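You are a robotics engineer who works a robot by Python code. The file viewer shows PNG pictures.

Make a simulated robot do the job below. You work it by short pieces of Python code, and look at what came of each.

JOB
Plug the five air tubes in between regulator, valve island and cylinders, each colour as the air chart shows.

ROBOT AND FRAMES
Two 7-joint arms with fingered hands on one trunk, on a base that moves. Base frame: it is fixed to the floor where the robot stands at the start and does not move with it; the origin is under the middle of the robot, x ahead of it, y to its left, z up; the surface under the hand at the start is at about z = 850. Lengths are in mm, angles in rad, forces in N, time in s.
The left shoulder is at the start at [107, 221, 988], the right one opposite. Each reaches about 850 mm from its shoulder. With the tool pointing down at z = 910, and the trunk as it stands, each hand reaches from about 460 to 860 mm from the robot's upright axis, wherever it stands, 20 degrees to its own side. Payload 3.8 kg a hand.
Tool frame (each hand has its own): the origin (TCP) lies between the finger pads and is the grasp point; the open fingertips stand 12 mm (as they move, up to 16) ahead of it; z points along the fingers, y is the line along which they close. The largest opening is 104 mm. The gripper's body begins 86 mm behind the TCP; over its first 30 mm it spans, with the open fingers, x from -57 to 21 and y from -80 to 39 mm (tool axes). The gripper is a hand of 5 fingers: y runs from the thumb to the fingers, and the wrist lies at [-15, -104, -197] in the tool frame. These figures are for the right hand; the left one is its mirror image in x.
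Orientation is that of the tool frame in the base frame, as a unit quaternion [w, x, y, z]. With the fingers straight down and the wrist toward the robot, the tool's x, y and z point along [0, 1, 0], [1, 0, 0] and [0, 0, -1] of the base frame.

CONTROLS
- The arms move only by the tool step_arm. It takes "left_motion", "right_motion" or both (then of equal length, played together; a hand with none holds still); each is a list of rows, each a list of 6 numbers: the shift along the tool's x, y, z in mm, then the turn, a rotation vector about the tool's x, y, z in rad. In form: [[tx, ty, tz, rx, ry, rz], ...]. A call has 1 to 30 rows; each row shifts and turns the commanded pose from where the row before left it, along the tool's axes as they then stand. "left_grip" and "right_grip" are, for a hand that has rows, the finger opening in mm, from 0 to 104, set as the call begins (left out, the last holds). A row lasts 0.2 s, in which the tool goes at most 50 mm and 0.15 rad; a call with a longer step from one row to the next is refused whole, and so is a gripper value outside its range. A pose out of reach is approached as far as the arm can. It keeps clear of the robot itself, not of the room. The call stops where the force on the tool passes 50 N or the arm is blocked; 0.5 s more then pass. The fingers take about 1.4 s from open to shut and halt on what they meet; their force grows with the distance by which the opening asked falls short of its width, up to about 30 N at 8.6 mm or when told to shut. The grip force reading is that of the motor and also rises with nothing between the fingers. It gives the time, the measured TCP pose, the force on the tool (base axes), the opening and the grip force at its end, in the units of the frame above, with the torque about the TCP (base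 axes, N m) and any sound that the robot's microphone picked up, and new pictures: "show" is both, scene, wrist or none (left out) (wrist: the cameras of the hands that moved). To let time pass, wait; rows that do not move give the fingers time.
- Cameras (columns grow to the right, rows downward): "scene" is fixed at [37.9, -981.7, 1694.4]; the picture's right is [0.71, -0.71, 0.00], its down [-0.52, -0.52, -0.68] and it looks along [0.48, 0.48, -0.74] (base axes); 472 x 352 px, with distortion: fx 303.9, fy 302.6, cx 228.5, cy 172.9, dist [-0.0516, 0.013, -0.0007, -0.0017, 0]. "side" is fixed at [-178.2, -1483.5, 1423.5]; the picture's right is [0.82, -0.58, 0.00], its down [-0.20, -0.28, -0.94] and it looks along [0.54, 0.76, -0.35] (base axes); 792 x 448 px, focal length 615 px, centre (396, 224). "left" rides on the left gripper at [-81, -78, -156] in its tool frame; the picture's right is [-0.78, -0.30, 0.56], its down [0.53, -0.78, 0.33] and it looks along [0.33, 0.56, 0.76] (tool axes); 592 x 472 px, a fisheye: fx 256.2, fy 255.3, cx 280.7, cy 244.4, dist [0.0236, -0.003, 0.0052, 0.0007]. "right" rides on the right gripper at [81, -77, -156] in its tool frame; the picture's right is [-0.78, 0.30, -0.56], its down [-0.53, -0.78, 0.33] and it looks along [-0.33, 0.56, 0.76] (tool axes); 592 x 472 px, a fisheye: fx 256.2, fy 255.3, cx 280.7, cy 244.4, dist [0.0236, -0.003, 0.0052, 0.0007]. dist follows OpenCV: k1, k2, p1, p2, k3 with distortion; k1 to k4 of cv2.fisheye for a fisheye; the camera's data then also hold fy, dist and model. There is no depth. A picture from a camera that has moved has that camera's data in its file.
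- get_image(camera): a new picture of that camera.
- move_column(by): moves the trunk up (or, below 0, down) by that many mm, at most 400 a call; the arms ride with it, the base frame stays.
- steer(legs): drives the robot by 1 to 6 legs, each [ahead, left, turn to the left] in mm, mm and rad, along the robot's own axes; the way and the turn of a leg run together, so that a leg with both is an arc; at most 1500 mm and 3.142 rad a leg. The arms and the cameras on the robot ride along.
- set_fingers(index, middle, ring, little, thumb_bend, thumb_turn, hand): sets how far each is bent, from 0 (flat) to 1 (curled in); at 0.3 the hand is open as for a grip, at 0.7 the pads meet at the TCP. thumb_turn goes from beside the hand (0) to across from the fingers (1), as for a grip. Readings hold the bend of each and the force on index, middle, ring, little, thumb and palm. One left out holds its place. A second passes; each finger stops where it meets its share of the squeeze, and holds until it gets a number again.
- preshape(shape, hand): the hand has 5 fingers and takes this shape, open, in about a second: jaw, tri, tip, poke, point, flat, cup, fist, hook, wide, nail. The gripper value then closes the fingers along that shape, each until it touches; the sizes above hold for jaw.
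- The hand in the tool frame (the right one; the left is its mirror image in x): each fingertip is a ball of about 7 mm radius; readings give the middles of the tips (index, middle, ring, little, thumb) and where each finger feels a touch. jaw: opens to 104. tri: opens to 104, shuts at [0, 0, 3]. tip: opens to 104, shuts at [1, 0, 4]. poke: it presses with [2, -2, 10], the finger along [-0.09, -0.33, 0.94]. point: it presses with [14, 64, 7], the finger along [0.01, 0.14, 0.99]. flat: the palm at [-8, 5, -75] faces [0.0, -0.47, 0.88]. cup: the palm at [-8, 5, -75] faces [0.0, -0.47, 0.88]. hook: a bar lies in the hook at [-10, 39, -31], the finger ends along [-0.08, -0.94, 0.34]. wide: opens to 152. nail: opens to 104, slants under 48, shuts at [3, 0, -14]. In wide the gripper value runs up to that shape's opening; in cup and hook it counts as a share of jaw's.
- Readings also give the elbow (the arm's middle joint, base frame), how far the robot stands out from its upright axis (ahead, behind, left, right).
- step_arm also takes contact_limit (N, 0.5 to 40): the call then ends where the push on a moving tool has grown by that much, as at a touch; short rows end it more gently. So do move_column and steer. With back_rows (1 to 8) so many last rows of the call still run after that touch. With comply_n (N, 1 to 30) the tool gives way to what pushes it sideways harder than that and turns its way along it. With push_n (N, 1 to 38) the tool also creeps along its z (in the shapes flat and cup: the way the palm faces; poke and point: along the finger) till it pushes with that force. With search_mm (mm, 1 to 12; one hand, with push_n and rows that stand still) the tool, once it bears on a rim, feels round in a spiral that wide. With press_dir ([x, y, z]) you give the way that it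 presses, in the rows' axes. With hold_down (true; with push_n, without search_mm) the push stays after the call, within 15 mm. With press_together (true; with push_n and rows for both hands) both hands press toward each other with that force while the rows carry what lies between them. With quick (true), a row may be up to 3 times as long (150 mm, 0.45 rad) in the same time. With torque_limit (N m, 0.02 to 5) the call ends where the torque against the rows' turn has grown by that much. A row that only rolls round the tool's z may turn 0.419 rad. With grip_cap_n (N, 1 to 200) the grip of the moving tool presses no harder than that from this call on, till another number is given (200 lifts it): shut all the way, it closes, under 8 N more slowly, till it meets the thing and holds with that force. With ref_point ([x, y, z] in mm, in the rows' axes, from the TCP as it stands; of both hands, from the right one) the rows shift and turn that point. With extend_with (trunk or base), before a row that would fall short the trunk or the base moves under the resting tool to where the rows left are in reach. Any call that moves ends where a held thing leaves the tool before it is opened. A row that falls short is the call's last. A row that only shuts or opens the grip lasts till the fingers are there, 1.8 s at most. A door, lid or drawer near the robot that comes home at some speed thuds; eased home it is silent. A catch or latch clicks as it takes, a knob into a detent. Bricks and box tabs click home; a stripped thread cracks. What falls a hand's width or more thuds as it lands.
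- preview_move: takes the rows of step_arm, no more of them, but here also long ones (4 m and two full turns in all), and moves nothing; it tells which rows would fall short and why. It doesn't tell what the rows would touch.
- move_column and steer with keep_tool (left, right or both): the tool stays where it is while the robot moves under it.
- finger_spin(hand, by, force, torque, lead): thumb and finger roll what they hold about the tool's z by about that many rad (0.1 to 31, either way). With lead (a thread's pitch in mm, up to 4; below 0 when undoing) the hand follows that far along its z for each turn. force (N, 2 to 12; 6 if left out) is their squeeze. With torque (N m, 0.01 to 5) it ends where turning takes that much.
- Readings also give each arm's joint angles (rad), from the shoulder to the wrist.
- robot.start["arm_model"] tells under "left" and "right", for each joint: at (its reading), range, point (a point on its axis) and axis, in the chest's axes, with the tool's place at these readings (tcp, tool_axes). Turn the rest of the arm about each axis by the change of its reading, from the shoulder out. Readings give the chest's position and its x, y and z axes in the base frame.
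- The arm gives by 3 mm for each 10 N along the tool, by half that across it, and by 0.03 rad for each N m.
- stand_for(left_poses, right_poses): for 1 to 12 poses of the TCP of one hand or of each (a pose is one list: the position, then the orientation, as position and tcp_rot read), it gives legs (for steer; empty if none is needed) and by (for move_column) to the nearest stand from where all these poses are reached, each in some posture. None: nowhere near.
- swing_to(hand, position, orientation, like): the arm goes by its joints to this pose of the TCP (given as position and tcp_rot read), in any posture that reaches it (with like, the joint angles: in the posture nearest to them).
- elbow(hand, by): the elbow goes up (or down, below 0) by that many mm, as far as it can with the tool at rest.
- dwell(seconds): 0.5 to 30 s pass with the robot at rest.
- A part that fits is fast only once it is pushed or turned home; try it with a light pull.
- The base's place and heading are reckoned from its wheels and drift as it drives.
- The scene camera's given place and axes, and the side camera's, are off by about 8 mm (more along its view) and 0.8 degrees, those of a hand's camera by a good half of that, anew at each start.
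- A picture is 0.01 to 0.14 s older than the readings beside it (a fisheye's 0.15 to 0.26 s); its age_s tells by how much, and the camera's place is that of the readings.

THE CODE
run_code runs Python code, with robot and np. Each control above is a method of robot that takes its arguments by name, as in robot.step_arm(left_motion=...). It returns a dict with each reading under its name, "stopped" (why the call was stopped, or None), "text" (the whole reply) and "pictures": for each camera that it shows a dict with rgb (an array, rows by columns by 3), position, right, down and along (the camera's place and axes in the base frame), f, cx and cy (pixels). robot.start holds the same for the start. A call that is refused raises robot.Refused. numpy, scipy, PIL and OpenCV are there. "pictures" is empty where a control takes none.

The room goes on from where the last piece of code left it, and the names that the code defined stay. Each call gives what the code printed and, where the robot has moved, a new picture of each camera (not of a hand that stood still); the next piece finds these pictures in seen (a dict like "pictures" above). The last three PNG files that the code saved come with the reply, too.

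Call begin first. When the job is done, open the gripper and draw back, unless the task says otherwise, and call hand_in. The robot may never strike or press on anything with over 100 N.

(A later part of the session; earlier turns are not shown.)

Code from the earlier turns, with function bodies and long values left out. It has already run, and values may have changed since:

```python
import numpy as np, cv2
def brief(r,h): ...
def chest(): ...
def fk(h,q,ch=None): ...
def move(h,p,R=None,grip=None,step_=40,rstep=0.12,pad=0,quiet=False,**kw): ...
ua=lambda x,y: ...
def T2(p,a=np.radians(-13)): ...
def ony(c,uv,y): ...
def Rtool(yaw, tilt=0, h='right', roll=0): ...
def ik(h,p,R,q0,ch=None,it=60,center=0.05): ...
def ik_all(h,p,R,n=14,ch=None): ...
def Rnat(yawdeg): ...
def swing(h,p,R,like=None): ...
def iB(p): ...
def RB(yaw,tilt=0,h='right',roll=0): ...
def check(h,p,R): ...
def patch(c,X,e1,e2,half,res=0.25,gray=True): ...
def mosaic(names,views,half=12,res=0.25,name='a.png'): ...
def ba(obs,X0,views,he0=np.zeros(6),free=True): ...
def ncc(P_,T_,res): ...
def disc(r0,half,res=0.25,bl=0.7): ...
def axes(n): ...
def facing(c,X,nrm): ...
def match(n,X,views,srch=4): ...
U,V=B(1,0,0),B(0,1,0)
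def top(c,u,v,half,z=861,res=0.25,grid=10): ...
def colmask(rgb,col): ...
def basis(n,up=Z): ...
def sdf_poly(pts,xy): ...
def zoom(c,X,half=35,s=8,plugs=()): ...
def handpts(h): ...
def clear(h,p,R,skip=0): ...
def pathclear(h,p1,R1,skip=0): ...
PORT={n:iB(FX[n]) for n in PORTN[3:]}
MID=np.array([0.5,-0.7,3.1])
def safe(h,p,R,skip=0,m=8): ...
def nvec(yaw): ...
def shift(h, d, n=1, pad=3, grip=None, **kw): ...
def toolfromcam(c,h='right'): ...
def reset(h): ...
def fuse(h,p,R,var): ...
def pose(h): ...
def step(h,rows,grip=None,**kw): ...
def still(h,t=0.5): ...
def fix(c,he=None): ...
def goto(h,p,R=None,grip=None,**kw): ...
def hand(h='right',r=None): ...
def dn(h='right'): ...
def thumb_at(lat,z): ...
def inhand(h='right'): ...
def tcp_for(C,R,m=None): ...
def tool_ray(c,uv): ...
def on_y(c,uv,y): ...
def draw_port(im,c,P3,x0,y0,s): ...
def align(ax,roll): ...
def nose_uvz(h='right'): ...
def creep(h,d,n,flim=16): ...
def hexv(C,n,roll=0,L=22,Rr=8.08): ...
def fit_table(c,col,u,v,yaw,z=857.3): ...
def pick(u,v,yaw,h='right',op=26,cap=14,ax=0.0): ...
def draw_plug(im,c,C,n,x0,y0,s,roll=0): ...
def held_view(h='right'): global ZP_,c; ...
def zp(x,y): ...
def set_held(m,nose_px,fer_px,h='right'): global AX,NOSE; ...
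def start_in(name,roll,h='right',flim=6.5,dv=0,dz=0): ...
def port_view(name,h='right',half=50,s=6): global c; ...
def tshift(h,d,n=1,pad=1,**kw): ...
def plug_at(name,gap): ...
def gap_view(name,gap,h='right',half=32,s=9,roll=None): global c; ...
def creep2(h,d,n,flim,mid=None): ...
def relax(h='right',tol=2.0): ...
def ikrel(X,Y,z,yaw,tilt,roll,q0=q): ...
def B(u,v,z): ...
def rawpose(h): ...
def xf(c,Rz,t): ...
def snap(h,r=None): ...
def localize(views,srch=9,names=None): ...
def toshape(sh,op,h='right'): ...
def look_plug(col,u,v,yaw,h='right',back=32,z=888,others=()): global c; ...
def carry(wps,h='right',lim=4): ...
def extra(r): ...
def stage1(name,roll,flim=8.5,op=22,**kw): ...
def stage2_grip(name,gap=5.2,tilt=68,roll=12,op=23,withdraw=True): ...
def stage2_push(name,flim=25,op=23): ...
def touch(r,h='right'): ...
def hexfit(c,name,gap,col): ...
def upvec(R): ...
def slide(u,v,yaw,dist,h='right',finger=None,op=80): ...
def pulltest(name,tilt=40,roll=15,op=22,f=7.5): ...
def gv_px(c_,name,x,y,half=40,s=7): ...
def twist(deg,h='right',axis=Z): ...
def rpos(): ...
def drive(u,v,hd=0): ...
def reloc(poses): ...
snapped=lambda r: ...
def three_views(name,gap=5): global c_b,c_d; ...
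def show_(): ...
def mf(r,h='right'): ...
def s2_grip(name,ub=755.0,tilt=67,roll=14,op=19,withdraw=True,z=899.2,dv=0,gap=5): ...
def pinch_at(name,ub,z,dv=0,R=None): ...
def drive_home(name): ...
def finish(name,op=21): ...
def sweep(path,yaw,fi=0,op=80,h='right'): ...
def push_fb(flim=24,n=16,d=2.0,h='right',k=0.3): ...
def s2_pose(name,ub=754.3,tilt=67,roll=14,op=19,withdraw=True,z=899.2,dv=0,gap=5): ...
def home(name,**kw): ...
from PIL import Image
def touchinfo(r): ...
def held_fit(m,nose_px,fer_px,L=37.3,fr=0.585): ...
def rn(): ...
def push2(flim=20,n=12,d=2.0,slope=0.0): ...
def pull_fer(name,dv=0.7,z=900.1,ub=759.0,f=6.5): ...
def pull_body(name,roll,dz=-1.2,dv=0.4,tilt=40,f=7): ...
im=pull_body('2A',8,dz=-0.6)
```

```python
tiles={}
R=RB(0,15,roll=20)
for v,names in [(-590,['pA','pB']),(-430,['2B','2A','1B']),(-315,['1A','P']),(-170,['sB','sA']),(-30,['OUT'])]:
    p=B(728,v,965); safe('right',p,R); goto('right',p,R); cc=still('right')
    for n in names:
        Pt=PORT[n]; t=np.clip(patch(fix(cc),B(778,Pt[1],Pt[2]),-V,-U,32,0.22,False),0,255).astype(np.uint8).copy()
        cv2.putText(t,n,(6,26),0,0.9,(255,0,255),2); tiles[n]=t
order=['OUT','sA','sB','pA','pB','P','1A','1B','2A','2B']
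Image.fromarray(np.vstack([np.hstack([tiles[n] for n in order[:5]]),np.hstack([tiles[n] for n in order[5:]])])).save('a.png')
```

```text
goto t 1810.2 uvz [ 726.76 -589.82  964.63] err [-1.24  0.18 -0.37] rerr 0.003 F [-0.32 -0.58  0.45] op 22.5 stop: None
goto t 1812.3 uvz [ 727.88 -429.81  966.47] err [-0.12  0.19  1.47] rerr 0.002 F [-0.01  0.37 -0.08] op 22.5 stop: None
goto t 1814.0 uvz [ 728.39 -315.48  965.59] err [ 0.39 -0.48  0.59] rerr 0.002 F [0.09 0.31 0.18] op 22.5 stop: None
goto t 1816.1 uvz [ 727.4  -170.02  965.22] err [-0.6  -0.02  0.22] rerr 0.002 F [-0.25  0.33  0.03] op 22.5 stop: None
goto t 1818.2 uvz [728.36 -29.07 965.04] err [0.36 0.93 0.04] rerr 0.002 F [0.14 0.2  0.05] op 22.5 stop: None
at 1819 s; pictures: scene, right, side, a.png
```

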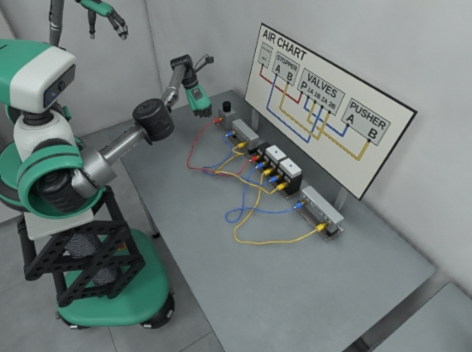

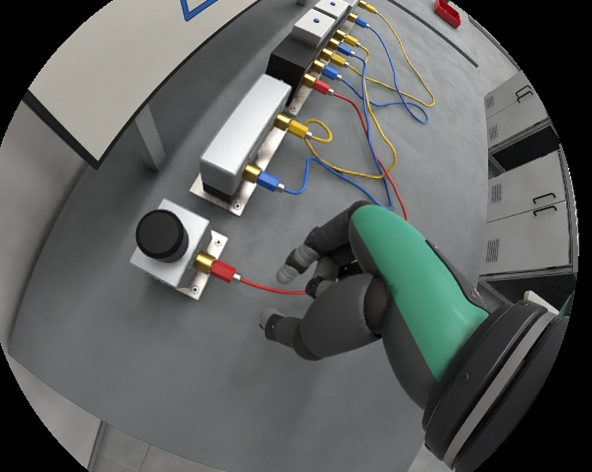

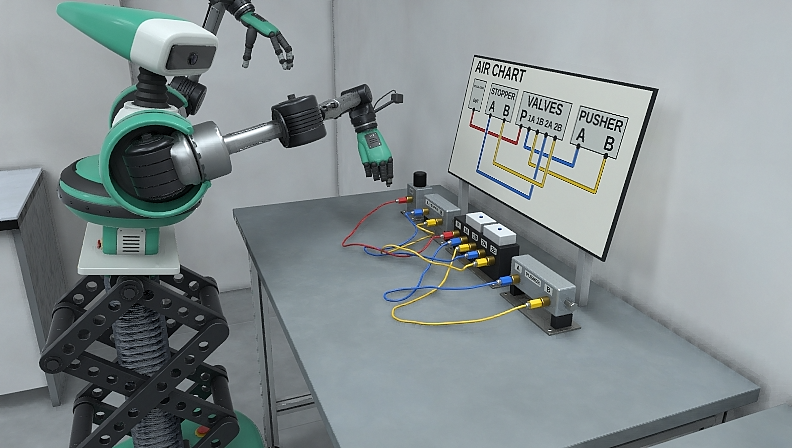

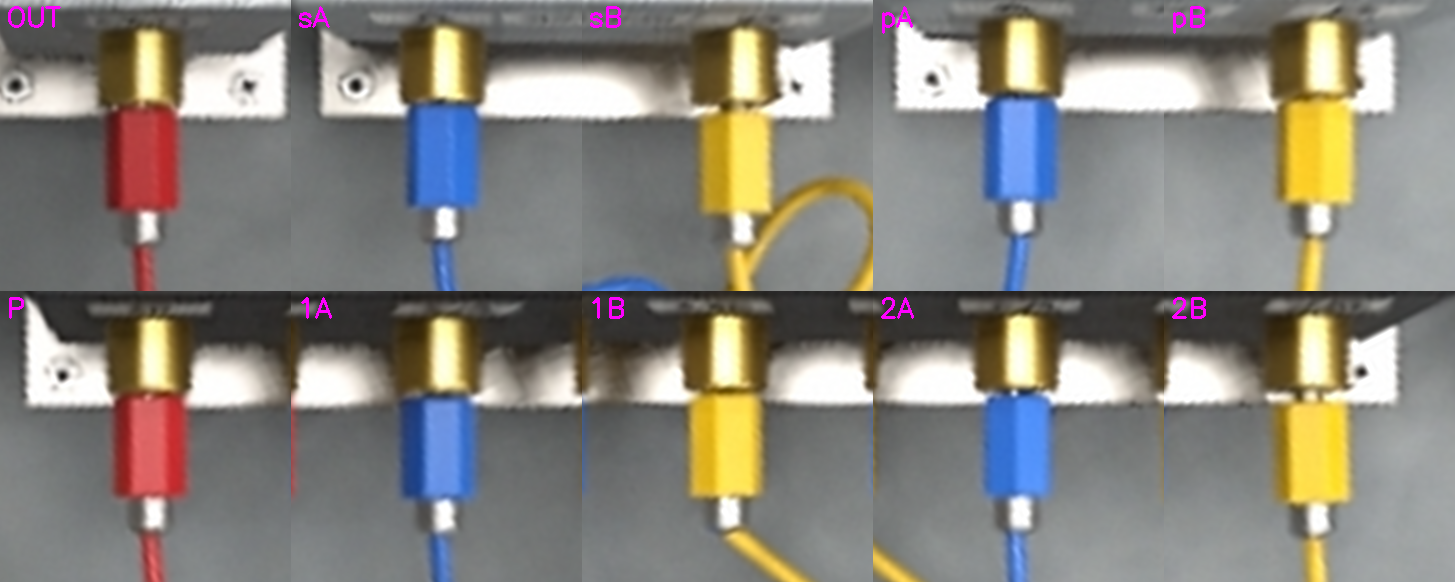

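```python
def push_body(name,roll,dz=-0.8,dv=0.3,tilt=40,f=9):
    R=RB(0,tilt,roll=roll); up=upvec(R); p=plug_at(name,1)-U*2+V*dv+up*dz-R@(MID+[0,-0.8,0])
    safe('right',p+up*35,R,skip=3); goto('right',p+up*35,R,grip=22); still('right')
    r=goto('right',p,R,step_=5,contact_limit=4); ims=[gap_view(name,1,half=50,s=5)]
    if not r['stopped']:
        r=step('right',[[0]*6]*10,grip=0,grip_cap_n=6); hand('right',r); touchinfo(r); t=np.array(r['right_fingertips']); w=np.linalg.norm(t[0]-t[4])
        if w>22:
            r=step('right',[[0]*6]*5,grip=0,grip_cap_n=15)
            for i in range(6):
                r=shift('right',(1.6,0,0),pad=3); Fm=mf(r); p_,R_=rawpose('right'); t=np.array(r['right_fingertips']); w=np.linalg.norm(t[0]-t[4])
                print(iB(p_+R_@(t[0]+t[4])/2),'F',Fm,'w %.1f'%w,r['right_finger forces'][0],r['right_finger forces'][4],extra(r))
                if -Fm[0]>f or w<20 or np.linalg.norm(Fm[1:])>4: break
            ims.append(gap_view(name,1,half=50,s=5))
            shift('right',(Fm[0]*0.3,0,0),n=2); reset('right')
        step('right',[[0]*6]*5,grip=22); reset('right')
    r=shift('right',iB(up*38),n=4,pad=0,contact_limit=4); print(r['stopped'])
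    R=RB(0,15,roll=20); Pt=PORT[name]; p=B(728,Pt[1]+20,965); safe('right',p,R); goto('right',p,R); cc=still('right')
    ims.append(cv2.resize(np.clip(patch(fix(cc),B(778,Pt[1],Pt[2]),-V,-U,32,0.22,False),0,255).astype(np.uint8),(500,500)))
    return np.hstack(ims)
R=RB(0,25,roll=18); p=B(730,-200,970); safe('right',p,R); goto('right',p,R)
im=push_body('sB',15); Image.fromarray(im).save('a.png')
```

```text
goto t 1820.3 uvz [ 729.62 -200.72  969.81] err [-0.38 -0.72 -0.19] rerr 0.003 F [-0.28 -0.58 -0.13] op 22.5 stop: None
goto t 1821.7 uvz [ 770.13 -226.58  934.97] err [-0.09 -0.25 -0.16] rerr 0.002 F [ 0.47 -0.15 -0.06] op 22.5 stop: None
goto t 1824.1 uvz [ 770.13 -217.62  901.18] err [-0.09 -0.35 -0.14] rerr 0.001 F [-0.14  0.44  0.1 ] op 22.5 stop: None
op 11.6 gf 5.1 ff [4.3, 0.0, 0.1, 0.0, 4.7, 0.0] tips [1.2, 10.8, 4.6] [-8.7, -3.6, -55.7] [-0.2, -14.5, 3.3] F [-0.06  0.25  0.04]
    right_touch: [[2.0, 7.8, 2.5], -, -, -, [1.3, -8.8, 2.4]]
    stops so far: 1
tips [ 773.91 -228.05  895.31] [ 771.98 -203.66  902.04] touch [array([ 773.17, -225.71,  898.15]), array([ 772.55, -209.59,  902.14])] F [-0.06  0.25  0.04]
[ 774.93 -217.58  899.63] F [-4.64 -2.11  0.26] w 24.6 15.3 13.0 []
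[ 774.98 -216.96  899.56] F [-5.91 -1.86 -0.19] w 24.7 15.4 13.3 []
[ 776.54 -217.41  900.18] F [-6.93 -2.37  0.05] w 24.1 15.3 13.5 []
[ 776.98 -217.1   900.67] F [-7.6  -2.38  0.06] w 24.1 15.5 13.5 []
[ 776.62 -218.25  900.41] F [-9.2  -1.98 -0.01] w 24.6 15.1 13.8 []
None
goto t 1840.9 uvz [ 728.21 -195.13  965.87] err [0.21 0.67 0.87] rerr 0.001 F [0.01 0.02 0.3 ] op 25.1 stop: None
at 1841 s; pictures: scene, right, side, a.png
```

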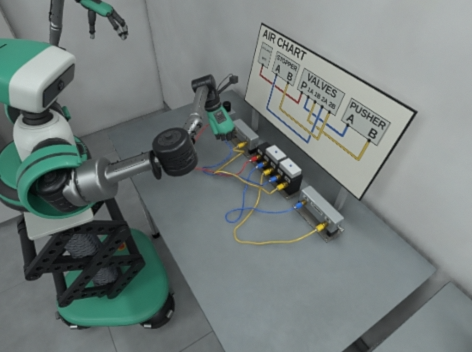

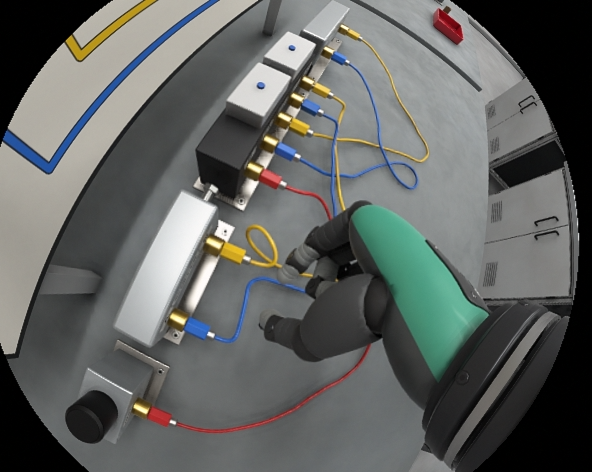

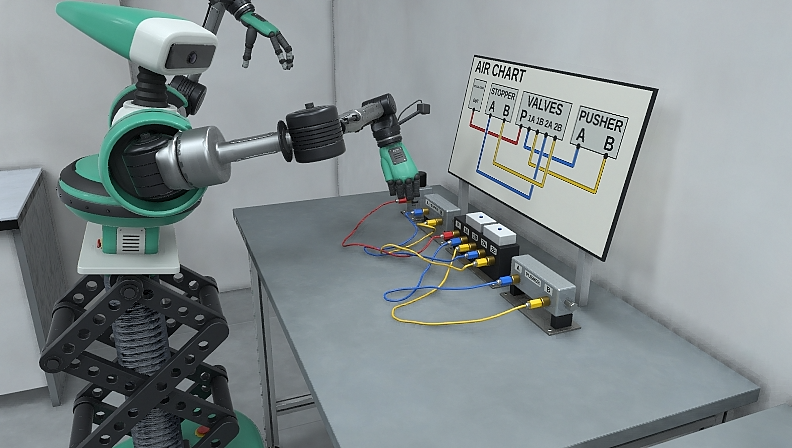

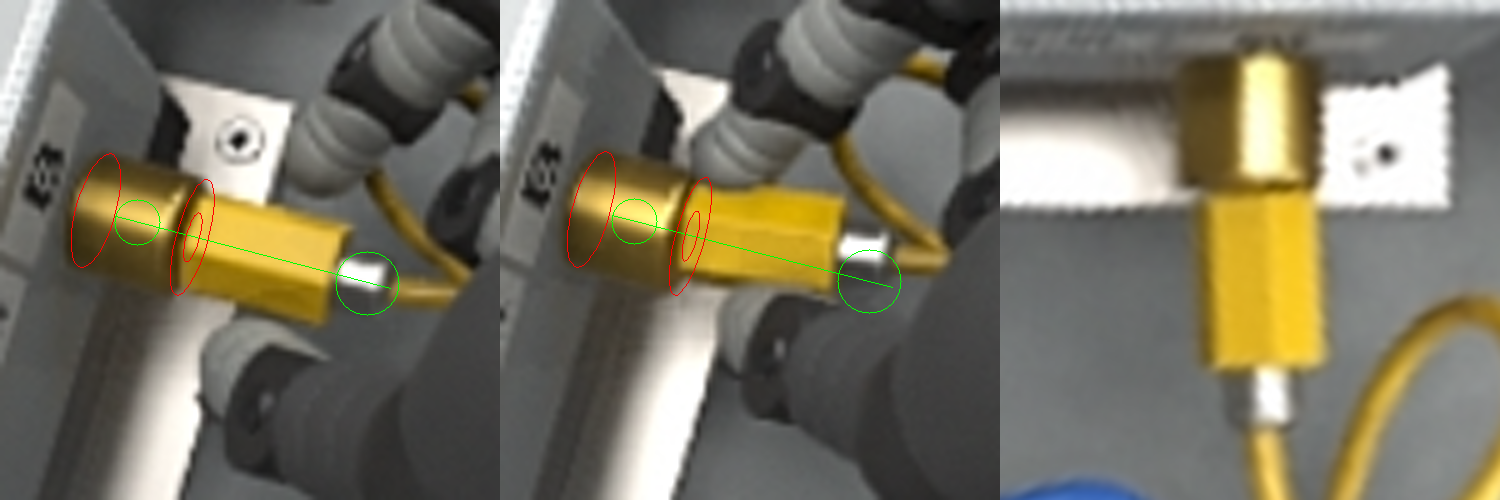

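```python
R=RB(0,15,roll=20); T=[]
for n in ['sB','1B','2A','2B']:
    Pt=PORT[n]; p=B(731,Pt[1]+12,950); safe('right',p,R); goto('right',p,R); cc=still('right')
    t=np.clip(patch(fix(cc),B(778,Pt[1],Pt[2]),-V,-U,28,0.12,False),0,255).astype(np.uint8).copy()[:,70:-70].copy()
    for k in range(750,806,2):
        y=int(round(t.shape[0]//2-(k-778)/0.12)); cv2.line(t,(0,y),(14 if k%10 else 30,y),(255,0,0),1)
    cv2.putText(t,n,(36,26),0,0.9,(255,0,255),2); T.append(t)
Image.fromarray(np.hstack(T)).save('a.png')
```

```text
goto t 1842.3 uvz [ 731.06 -203.3   949.94] err [ 0.06  0.5  -0.06] rerr 0.001 F [ 0.11 -0.54 -0.5 ] op 25.1 stop: None
goto t 1844.6 uvz [ 730.96 -375.07  949.63] err [-0.04 -0.69 -0.37] rerr 0.001 F [ 0.01 -0.02 -0.07] op 25.2 stop: None
goto t 1846.1 uvz [ 731.34 -414.77  950.06] err [ 0.34 -0.55  0.06] rerr 0.002 F [ 0.04 -0.25  0.16] op 25.2 stop: None
goto t 1847.6 uvz [ 731.04 -454.03  949.93] err [ 0.04  0.19 -0.07] rerr 0.002 F [ 0.02 -0.09 -0.16] op 25.2 stop: None
at 1848 s; pictures: scene, right, side, a.png
```

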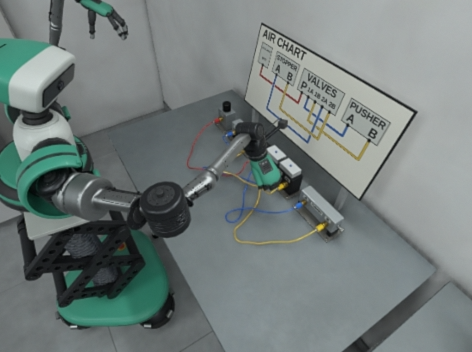

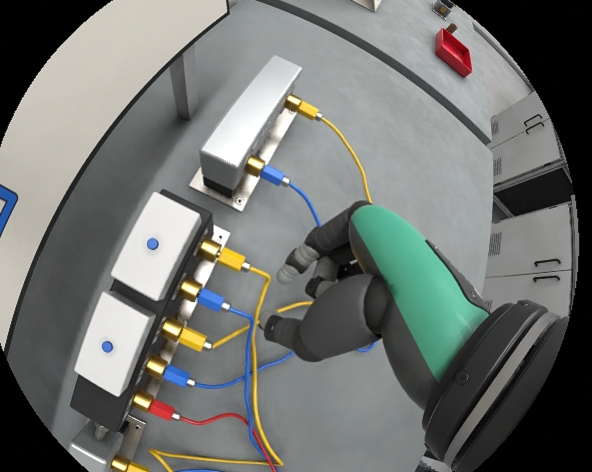

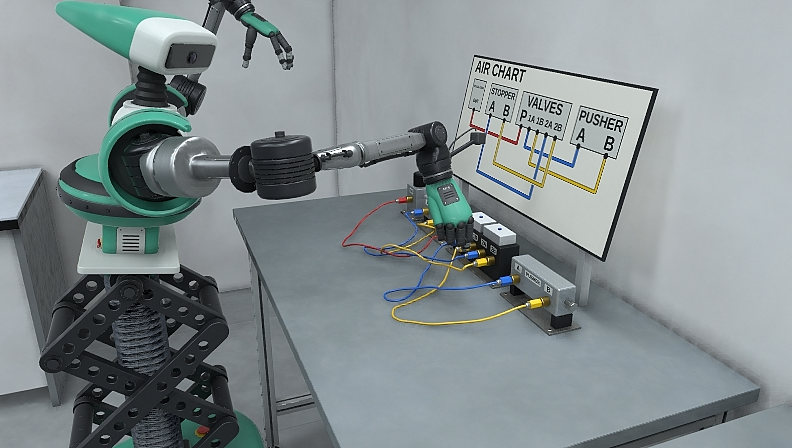

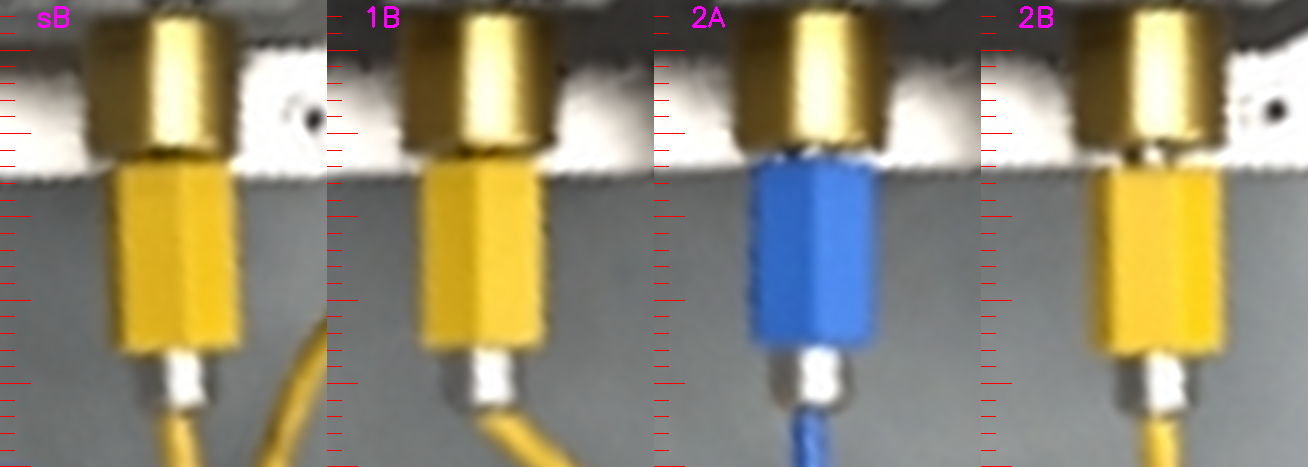

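```python
R=RB(0,45,roll=15); p=B(725,PORT['2B'][1],955); safe('right',p,R); goto('right',p,R)
ok,im=s2_pose('2B',withdraw=False,z=900.1,dv=0.8,ub=757.8,gap=2); print(ok)
if ok:
    r=step('right',[[0]*6]*10,grip=0,grip_cap_n=10); hand('right',r); touchinfo(r); t=np.array(r['right_fingertips']); w=np.linalg.norm(t[0]-t[4]); print('w',w)
    if 17.3<w<21.3 and min(r['right_finger forces'][0],r['right_finger forces'][4])>3.5:
        r=push2(flim=18); print('snapped',snapped(r),r['stopped']); touchinfo(r)
    im=np.hstack([im,gap_view('2B',1,half=50,s=5)])
Image.fromarray(im).save('a.png')
```

```text
goto t 1849.5 uvz [ 724.91 -466.29  954.79] err [-0.09 -0.08 -0.21] rerr 0.001 F [-0.01 -0.09  0.61] op 25.2 stop: None
goto t 1852.7 uvz [ 754.11 -473.78  927.91] err [-0.03 -0.19  0.39] rerr 0.001 F [ 0.46  0.19 -0.17] op 19.1 stop: None
goto t 1853.9 uvz [ 753.92 -472.31  921.75] err [-0.22 -0.17  0.06] rerr 0.001 F [ 0.    0.77 -0.27] op 19.1 stop: None
[1.768, 1.134, -1.96, 1.888, -2.854, 1.244, 0.195] [181.8, -633.5, 1120.3]
goto t 1856.2 uvz [ 753.91 -466.9   900.47] err [-0.23 -0.08  0.13] rerr 0.001 F [-0.2   0.    0.15] op 19.1 stop: None
True
op 6.5 gf 10.0 ff [7.6, 0.0, 0.1, 0.0, 9.1, 0.1] tips [1.2, 8.7, 4.0] [-7.6, -1.2, -58.8] [-0.1, -10.0, 3.0] F [0.63 0.95 0.09]
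    right_touch: [[1.2, 5.3, 4.0], -, -, -, [0.3, -4.5, 2.7]]
    stops so far: 1
tips [ 757.54 -475.17  898.37] [ 756.09 -456.83  902.09] touch [array([ 757.53, -471.87,  899.19]), array([ 755.98, -462.29,  901.24])] F [0.63 0.95 0.09]
w 18.771787341646505
[ 758.16 -468.19  898.47] F [-2.34  0.46  0.06] w 20.2 dx 1.1 8.8 9.3 []
[ 758.89 -466.49  898.87] F [-5.06  0.17  0.1 ] w 20.2 dx 1.1 9.6 9.9 []
[ 758.29 -468.11  898.78] F [-8.35  0.79  0.11] w 20.3 dx 2.4 9.6 10.7 []
[ 759.88 -467.08  899.59] F [-9.91  0.39 -0.18] w 19.1 dx 2.0 10.0 11.2 []
[ 760.82 -467.58  898.39] F [-12.38   1.58   0.01] w 19.1 dx 2.0 10.6 12.8 []
[ 762.13 -467.89  899.59] F [-15.86   1.2    0.01] w 19.1 dx 2.0 12.7 14.0 []
[ 762.   -467.58  900.47] F [-18.42   0.07   0.49] w 18.7 dx 2.1 15.6 13.8 []
snapped False None
tips [ 762.96 -476.73  898.91] [ 761.05 -458.43  902.02] touch [array([ 765.02, -473.07,  900.28]), array([ 762.17, -461.85,  899.99])] F [-18.42   0.07   0.49]
at 1867 s; pictures: scene, right, left, side, a.png
```

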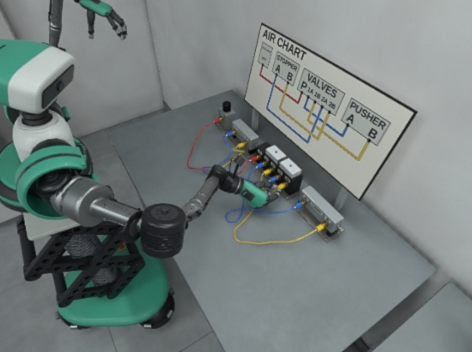

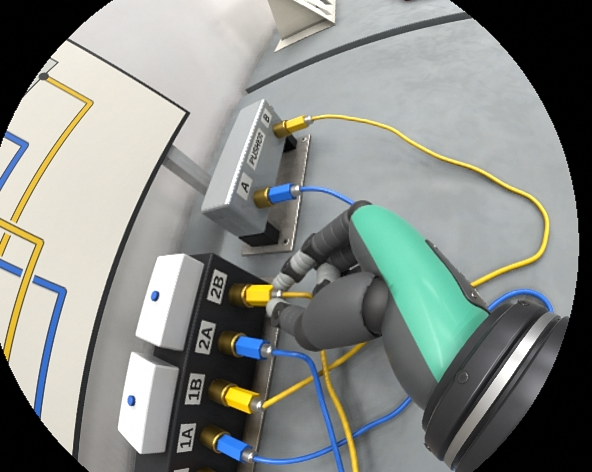

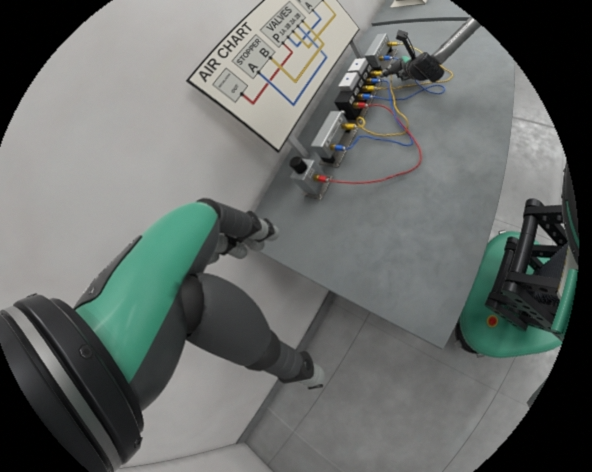

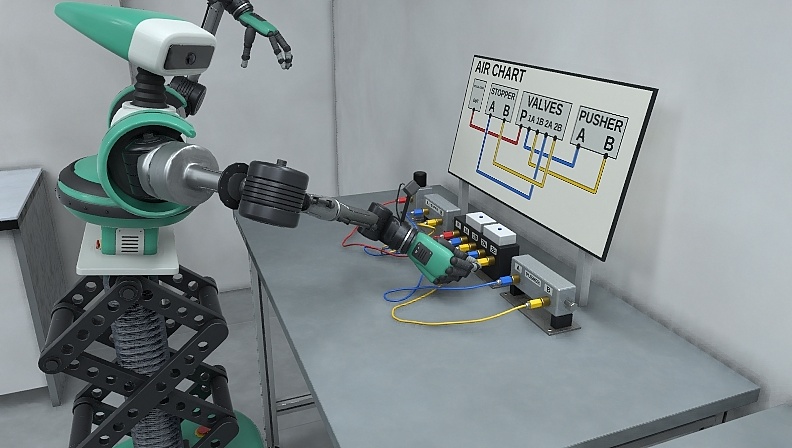

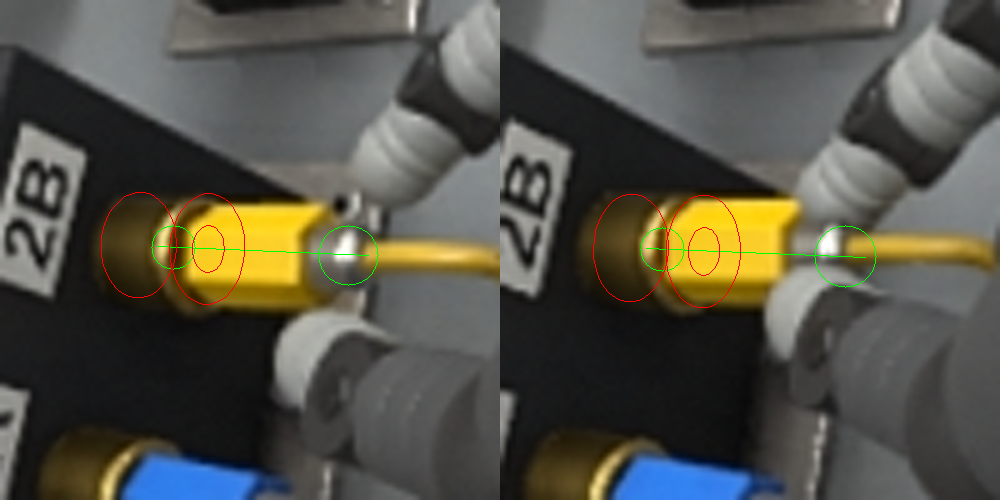

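```python
r=shift('right',(-6,0,0),n=3,pad=3); print(mf(r)); reset('right')
step('right',[[0]*6]*5,grip=21); reset('right')
r=shift('right',iB(upvec(pose('right')[1])*34)+[-2,0,0],n=4,pad=0,contact_limit=4); print(r['stopped'])
R=RB(0,15,roll=20); T=[]
for n in ['2B','2A']:
    Pt=PORT[n]; p=B(731,Pt[1]+12,950); safe('right',p,R); goto('right',p,R); cc=still('right')
    t=np.clip(patch(fix(cc),B(778,Pt[1],Pt[2]),-V,-U,28,0.12,False),0,255).astype(np.uint8).copy()[:,70:-70].copy()
    for k in range(750,806,2):
        y=int(round(t.shape[0]//2-(k-778)/0.12)); cv2.line(t,(0,y),(14 if k%10 else 30,y),(255,0,0),1)
    cv2.putText(t,n,(36,26),0,0.9,(255,0,255),2); T.append(t)
Image.fromarray(np.hstack(T)).save('a.png')
```

```text
[-8.27  0.73 -0.12]
None
goto t 1875.4 uvz [ 731.49 -455.63  949.85] err [ 0.49 -1.41 -0.15] rerr 0.003 F [-0.26 -0.13 -0.57] op 22.7 stop: None
goto t 1876.8 uvz [ 731.72 -414.55  949.82] err [ 0.72 -0.33 -0.18] rerr 0.001 F [ 0.19  0.16 -0.47] op 22.7 stop: None
at 1877 s; pictures: scene, right, left, side, a.png
```

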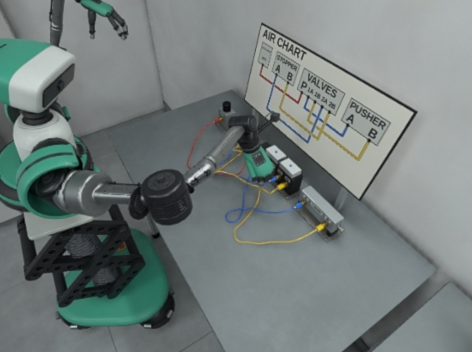

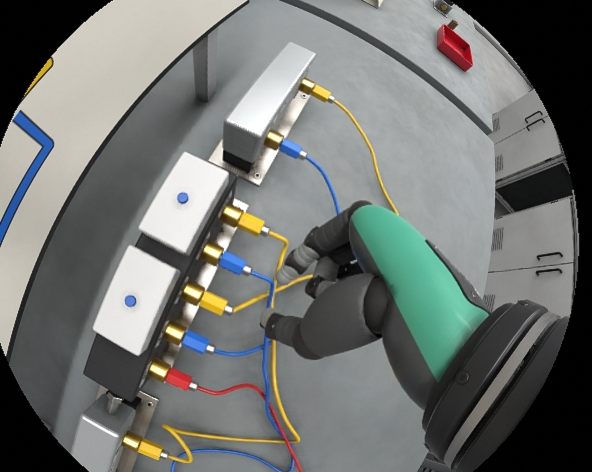

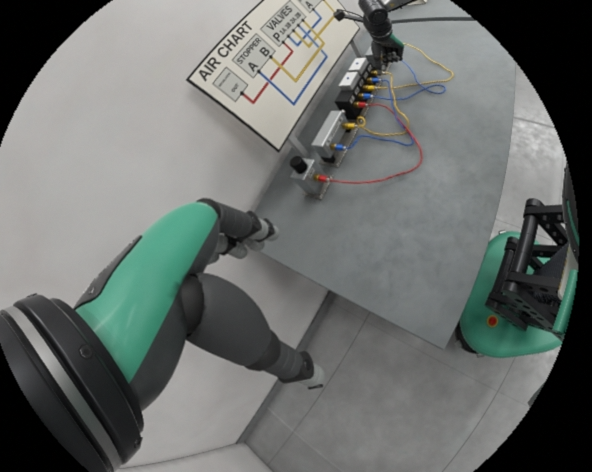

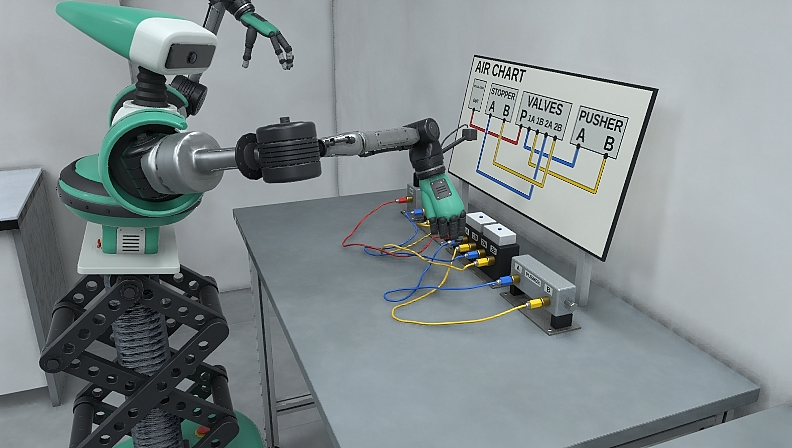

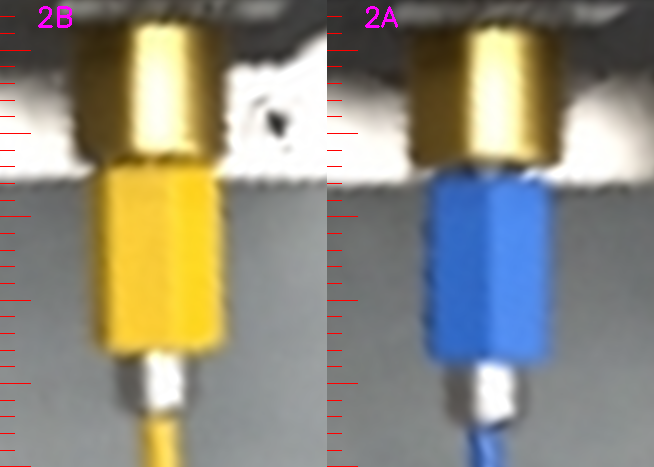

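```python
def tile(n):
    R=RB(0,15,roll=20); Pt=PORT[n]; p=B(731,Pt[1]+12,950); safe('right',p,R); goto('right',p,R); cc=still('right')
    t=np.clip(patch(fix(cc),B(778,Pt[1],Pt[2]),-V,-U,28,0.12,False),0,255).astype(np.uint8).copy()[:,70:-70].copy()
    cv2.putText(t,n,(6,26),0,0.9,(255,0,255),2); return t
def reseat(name,dv=0.7,z=900.1,ub=758.7,tilt=63,flim=15.5):
    R=RB(0,45,roll=15); p=B(725,PORT[name][1],955); safe('right',p,R); goto('right',p,R)
    ok,im=s2_pose(name,withdraw=False,z=z,dv=dv,ub=ub,gap=1,tilt=tilt); print(name,'pose',ok)
    if ok:
        r=step('right',[[0]*6]*10,grip=0,grip_cap_n=10); touchinfo(r); t=np.array(r['right_fingertips']); w=np.linalg.norm(t[0]-t[4]); print('w',w,r['right_finger forces'])
        if 17.0<w<22 and min(r['right_finger forces'][0],r['right_finger forces'][4])>2.5:
            r=push2(flim=flim); im=gap_view(name,1,half=50,s=5)
            shift('right',(mf(r)[0]*0.36,0,0),n=3,pad=3); reset('right')
        step('right',[[0]*6]*5,grip=21)
    reset('right')
    r=shift('right',iB(upvec(pose('right')[1])*34)+[-2,0,0],n=4,pad=0,contact_limit=4)
    if r['stopped']: print(r['stopped']); return im
    t=tile(name); return np.hstack([cv2.resize(im,(t.shape[0],t.shape[0])),t])
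Image.fromarray(reseat('2A')).save('a.png')
```

```text
goto t 1878.7 uvz [ 725.43 -426.36  955.11] err [ 0.43 -0.13  0.11] rerr 0.003 F [-0.23 -0.02  0.03] op 22.7 stop: None
goto t 1881.3 uvz [ 754.92 -434.01  928.19] err [-0.17 -0.25  0.43] rerr 0.001 F [ 0.63  0.02 -0.03] op 18.1 stop: None
goto t 1882.5 uvz [ 754.67 -432.27  922.24] err [-0.42  0.04  0.3 ] rerr 0.002 F [ 0.33 -0.31 -0.18] op 18.1 stop: None
[1.895, 1.018, -2.079, 1.894, -2.71, 1.3, 0.202] [212.8, -625.1, 1143.6]
goto t 1884.8 uvz [ 754.77 -427.21  900.3 ] err [-0.32 -0.22 -0.29] rerr 0.002 F [0.03 0.23 0.01] op 18.1 stop: None
2A pose True
tips [ 757.34 -435.91  896.81] [ 757.17 -416.54  901.38] touch [array([ 758.62, -430.94,  898.33]), array([ 756.53, -421.52,  900.68])] F [ 0.23 -0.01  0.16]
w 19.904270898478043 [8.4, 0.1, 0.0, 0.0, 8.4, 0.0]
[ 757.95 -425.57  898.17] F [-3.09 -0.51  0.29] w 20.2 dx 1.9 9.1 8.7 []
[ 758.61 -425.76  899.1 ] F [-5.52 -0.52  0.05] w 19.8 dx 1.7 10.0 8.6 []
[ 758.69 -427.22  899.41] F [-7.56 -0.09  0.34] w 19.6 dx 1.2 10.3 9.4 []
[ 759.8  -425.78  899.2 ] F [-9.77 -0.53  0.16] w 20.6 dx 2.7 11.5 8.9 []
[ 761.29 -425.86  899.45] F [-12.57  -0.73  -0.21] w 19.5 dx 2.6 13.6 10.4 []
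[ 761.7  -425.86  899.15] F [-14.96   0.24  -0.04] w 19.5 dx 2.6 14.7 11.2 []
[ 761.02 -427.01  898.65] F [-18.28   1.31   0.45] w 18.0 dx 2.9 15.4 11.4 []
goto t 1903.7 uvz [ 731.29 -413.86  949.75] err [ 0.29  0.36 -0.25] rerr 0.003 F [-0.2   0.07 -0.52] op 23.8 stop: None
at 1904 s; pictures: scene, side, a.png
```

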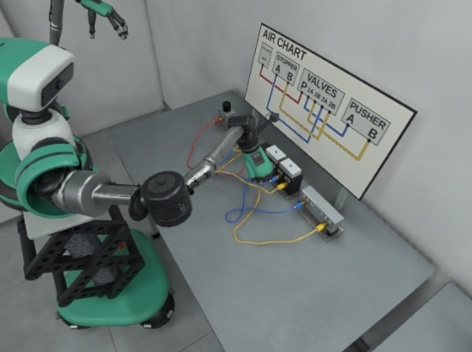

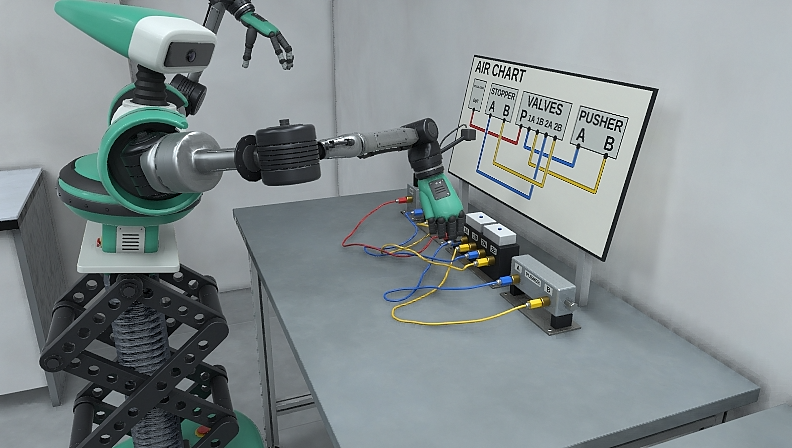

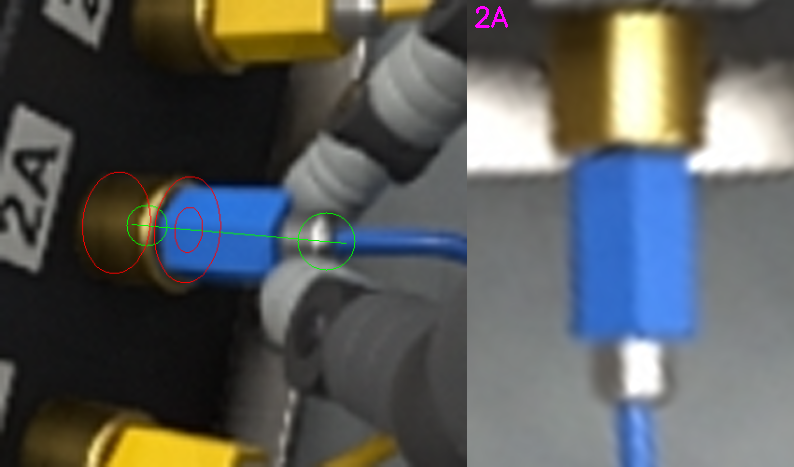

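```python
Image.fromarray(reseat('1B')).save('a.png')
Image.fromarray(reseat('1A')).save('b.png')
```

```text
goto t 1905.7 uvz [ 724.78 -386.13  955.29] err [-0.22  0.24  0.29] rerr 0.002 F [-0.16 -0.03 -0.05] op 23.8 stop: None
goto t 1908.5 uvz [ 755.26 -394.11  928.05] err [ 0.18 -0.2   0.29] rerr 0.002 F [ 0.55 -0.01  0.06] op 17.2 stop: None
goto t 1910.0 uvz [ 755.11 -392.44  921.91] err [ 0.02  0.02 -0.03] rerr 0.002 F [ 0.26 -0.04  0.08] op 17.2 stop: None
[1.887, 0.897, -2.093, 1.878, -2.686, 1.368, 0.271] [240.8, -609.7, 1151.6]
goto t 1912.2 uvz [ 755.   -387.2   900.45] err [-0.08 -0.07 -0.14] rerr 0.002 F [ 0.62  0.1  -0.03] op 17.2 stop: None
1B pose True
tips [ 759.88 -396.36  897.65] [ 756.03 -377.38  900.53] touch [array([ 759.21, -390.57,  898.43]), array([ 758.22, -382.44,  900.53])] F [-1.06  0.43  0.03]
w 19.57370685383839 [10.0, 0.1, 0.1, 0.0, 10.2, 0.1]
[ 758.17 -387.33  898.89] F [-4.14  0.25 -0.02] w 19.6 dx 3.4 10.9 11.0 []
[ 759.04 -387.55  898.69] F [-7.43 -0.25 -0.05] w 19.6 dx 3.4 12.3 10.9 []
[ 759.4  -387.03  898.34] F [-9.49 -0.5   0.54] w 19.3 dx 4.4 14.0 11.0 []
[ 760.87 -387.2   897.64] F [-12.05  -0.81  -0.31] w 19.3 dx 4.4 15.6 11.0 []
[ 761.16 -386.85  897.32] F [-14.77  -0.65  -0.3 ] w 18.0 dx 3.5 17.3 11.4 []
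[ 760.76 -388.07  896.6 ] F [-17.83  -0.6   -0.11] w 18.5 dx 4.9 19.4 11.7 []
goto t 1929.4 uvz [ 731.33 -374.11  950.1 ] err [0.33 0.27 0.1 ] rerr 0.003 F [-0.17  0.06  0.06] op 21.6 stop: None
goto t 1931.6 uvz [ 725.19 -346.63  955.52] err [ 0.19 -0.4   0.52] rerr 0.001 F [ 0.17 -0.35  0.1 ] op 21.6 stop: None
goto t 1934.1 uvz [ 755.49 -354.37  927.74] err [ 0.41 -0.6  -0.02] rerr 0.001 F [ 0.75 -0.34 -0.34] op 20.6 stop: None
goto t 1935.3 uvz [ 754.85 -352.58  921.91] err [-0.23 -0.26 -0.03] rerr 0.001 F [ 0.02  0.53 -0.23] op 20.6 stop: None
[1.876, 0.806, -2.054, 1.88, -2.644, 1.454, 0.297] [262.9, -595.5, 1147.1]
goto t 1937.6 uvz [ 755.16 -346.96  900.43] err [ 0.07  0.03 -0.16] rerr 0.001 F [ 0.24  0.47 -0.03] op 20.6 stop: None
1A pose True
tips [ 759.78 -355.09  896.64] [ 758.28 -335.28  901.54] touch [array([ 760.46, -351.35,  897.79]), array([ 757.86, -341.04,  900.68])] F [-0.66 -0.24  0.39]
w 20.459960899278375 [5.2, 0.0, 0.0, 0.1, 4.5, 0.0]
[ 758.9  -345.99  898.87] F [-3.4  -0.34  0.37] w 19.6 dx 0.1 11.2 10.0 []
[ 761.59 -346.84  899.53] F [-6.84 -0.91 -0.04] w 18.4 dx 2.5 12.9 10.1 []
[ 761.97 -346.65  898.93] F [-8.74 -0.97  0.02] w 18.6 dx 4.0 13.9 10.2 []
[ 761.23 -347.02  900.22] F [-11.59  -0.26   0.2 ] w 18.6 dx 4.0 15.0 11.4 []
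[ 761.6  -346.84  899.92] F [-16.12  -0.93   0.36] w 18.6 dx 4.0 17.5 12.0 []
goto t 1954.2 uvz [ 730.26 -334.47  949.8 ] err [-0.74 -0.24 -0.2 ] rerr 0.004 F [-0.21  0.08  0.07] op 23.5 stop: None
at 1955 s; pictures: scene, right, side, a.png, b.png
```

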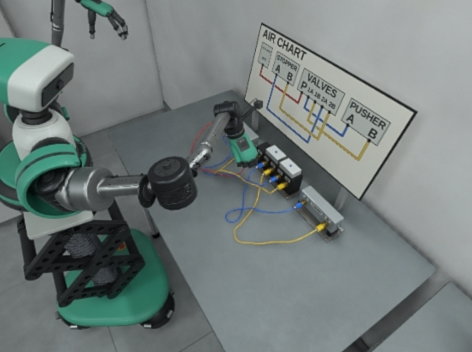

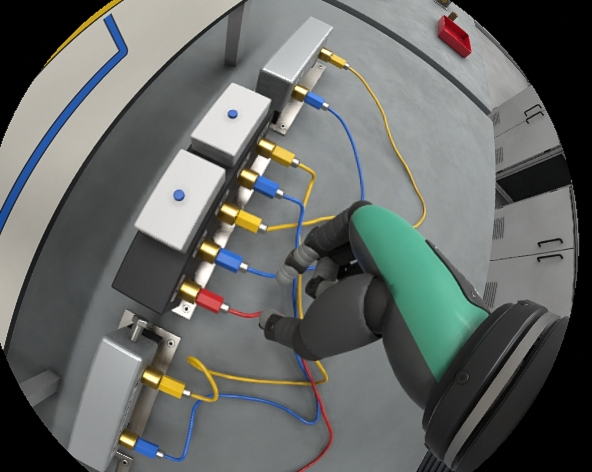

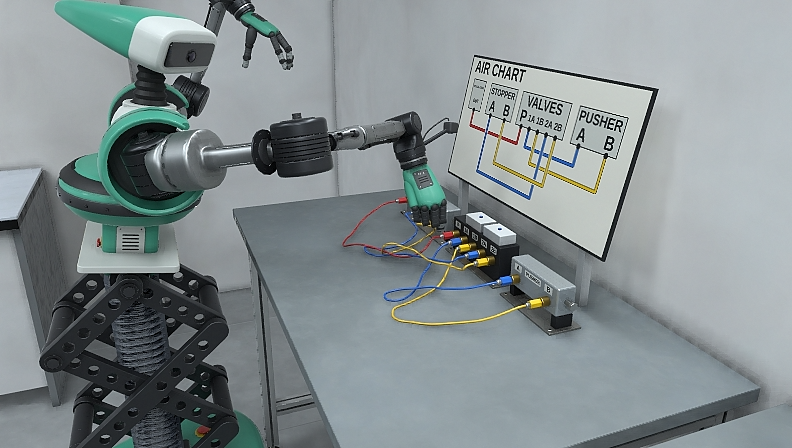

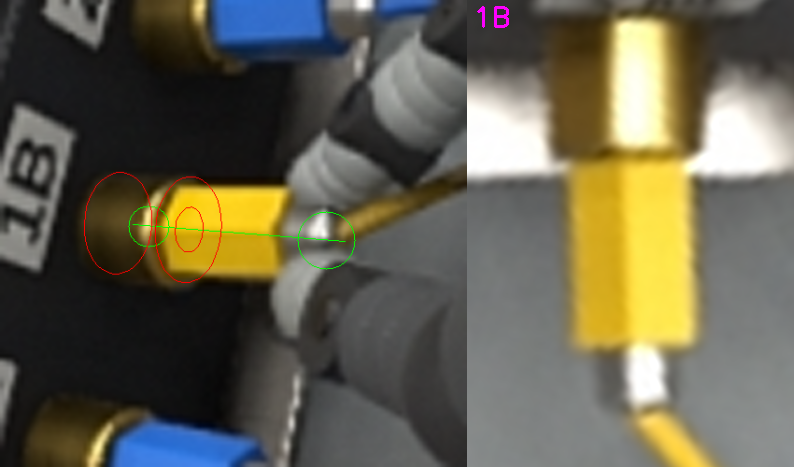

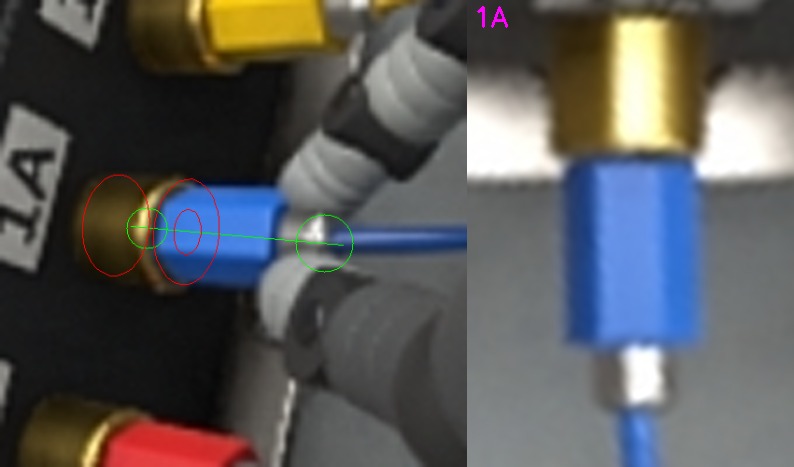

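```python
Image.fromarray(reseat('P')).save('a.png')
Image.fromarray(reseat('sB',dv=0.3,z=900.3)).save('b.png')
```

```text
goto t 1956.4 uvz [ 725.18 -305.48  954.94] err [ 0.18  0.07 -0.06] rerr 0.002 F [-0.25  0.33 -0.25] op 23.5 stop: None
goto t 1959.1 uvz [ 754.83 -312.9   927.3 ] err [-0.25  0.19 -0.46] rerr 0.003 F [0.42 0.51 0.01] op 18.2 stop: None
goto t 1960.3 uvz [ 755.17 -312.03  921.8 ] err [ 0.08 -0.4  -0.14] rerr 0.002 F [ 0.08 -0.36  0.07] op 18.2 stop: None
[1.848, 0.681, -2.046, 1.831, -2.615, 1.504, 0.344] [291.8, -570.3, 1150.5]
goto t 1962.6 uvz [ 754.89 -306.57  901.12] err [-0.2  -0.26  0.52] rerr 0.002 F [-0.2  -0.38  0.19] op 18.2 stop: None
P pose True
tips [ 758.86 -315.42  901.35] [ 755.82 -296.66  904.23] touch [array([ 758.  , -311.42,  900.6 ]), array([ 757.62, -301.78,  904.11])] F [-0.78 -0.64  0.03]
w 19.215358440580804 [10.8, 0.0, 0.0, 0.1, 10.4, 0.0]
[ 757.94 -306.41  903.28] F [-4.19 -0.79 -0.04] w 19.2 dx 2.9 11.8 10.6 []
[ 759.43 -306.03  900.6 ] F [-7.23 -0.87  0.05] w 18.9 dx 0.7 12.7 10.7 []
[ 760.08 -305.58  899.87] F [-11.11  -1.5   -0.06] w 18.4 dx 1.1 14.8 10.6 []
[ 760.3  -305.63  899.47] F [-12.7   -1.34   0.73] w 18.4 dx 1.1 15.1 11.4 []
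[ 761.13 -306.15  899.76] F [-16.52  -0.46   0.3 ] w 18.4 dx 1.1 17.5 11.8 []
goto t 1979.3 uvz [ 731.88 -293.28  949.73] err [ 0.88  0.27 -0.27] rerr 0.002 F [-0.04 -0.16  0.23] op 22.1 stop: None
goto t 1981.7 uvz [ 724.97 -215.59  955.25] err [-0.03  0.21  0.25] rerr 0.001 F [-0.1   0.01 -0.08] op 22.1 stop: None
goto t 1984.5 uvz [ 755.39 -224.19  927.59] err [ 0.31 -0.45 -0.37] rerr 0.001 F [-0.05 -0.18 -0.07] op 19.9 stop: None
goto t 1985.6 uvz [ 755.19 -222.3   922.09] err [ 0.1  -0.01 -0.05] rerr 0.001 F [0.03 0.08 0.  ] op 19.9 stop: None
[1.857, 0.4, -2.044, 1.705, -2.482, 1.592, 0.433] [344.4, -505.9, 1159.1]
goto t 1988.0 uvz [ 755.06 -217.02  900.79] err [-0.02 -0.06  0.  ] rerr 0.002 F [0.3  0.21 0.21] op 17.1 stop: None
sB pose True
tips [ 759.71 -227.06  898.42] [ 757.13 -205.75  903.05] touch [array([ 759.52, -220.89,  898.88]), array([ 757.71, -209.89,  900.23])] F [-0.1  -0.13  0.28]
w 21.957458869368285 [6.3, 0.0, 0.0, 0.1, 6.2, 0.0]
[ 760.55 -215.74  900.8 ] F [-3.72 -0.67  0.31] w 19.1 dx 1.4 12.4 12.2 []
[ 760.98 -215.84  900.99] F [-5.26  0.23  0.6 ] w 19.1 dx 1.4 12.6 12.7 []
[ 761.3  -215.92  899.78] F [-8.75 -0.59  0.8 ] w 18.0 dx 2.0 13.7 12.6 []
[ 759.97 -216.24  899.54] F [-11.07  -1.22   0.87] w 18.1 dx 3.5 14.8 12.4 []
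[ 760.43 -216.44  899.73] F [-13.84  -0.95   1.04] w 18.1 dx 3.5 16.3 13.1 []
[ 761.35 -215.38  899.19] F [-17.9   -1.17   0.8 ] w 17.8 dx 3.0 18.7 13.5 []
goto t 2006.4 uvz [ 731.38 -203.68  950.5 ] err [0.38 0.12 0.5 ] rerr 0.006 F [-0.02 -0.52 -0.07] op 23.0 stop: None
at 2007 s; pictures: scene, right, side, a.png, b.png
```

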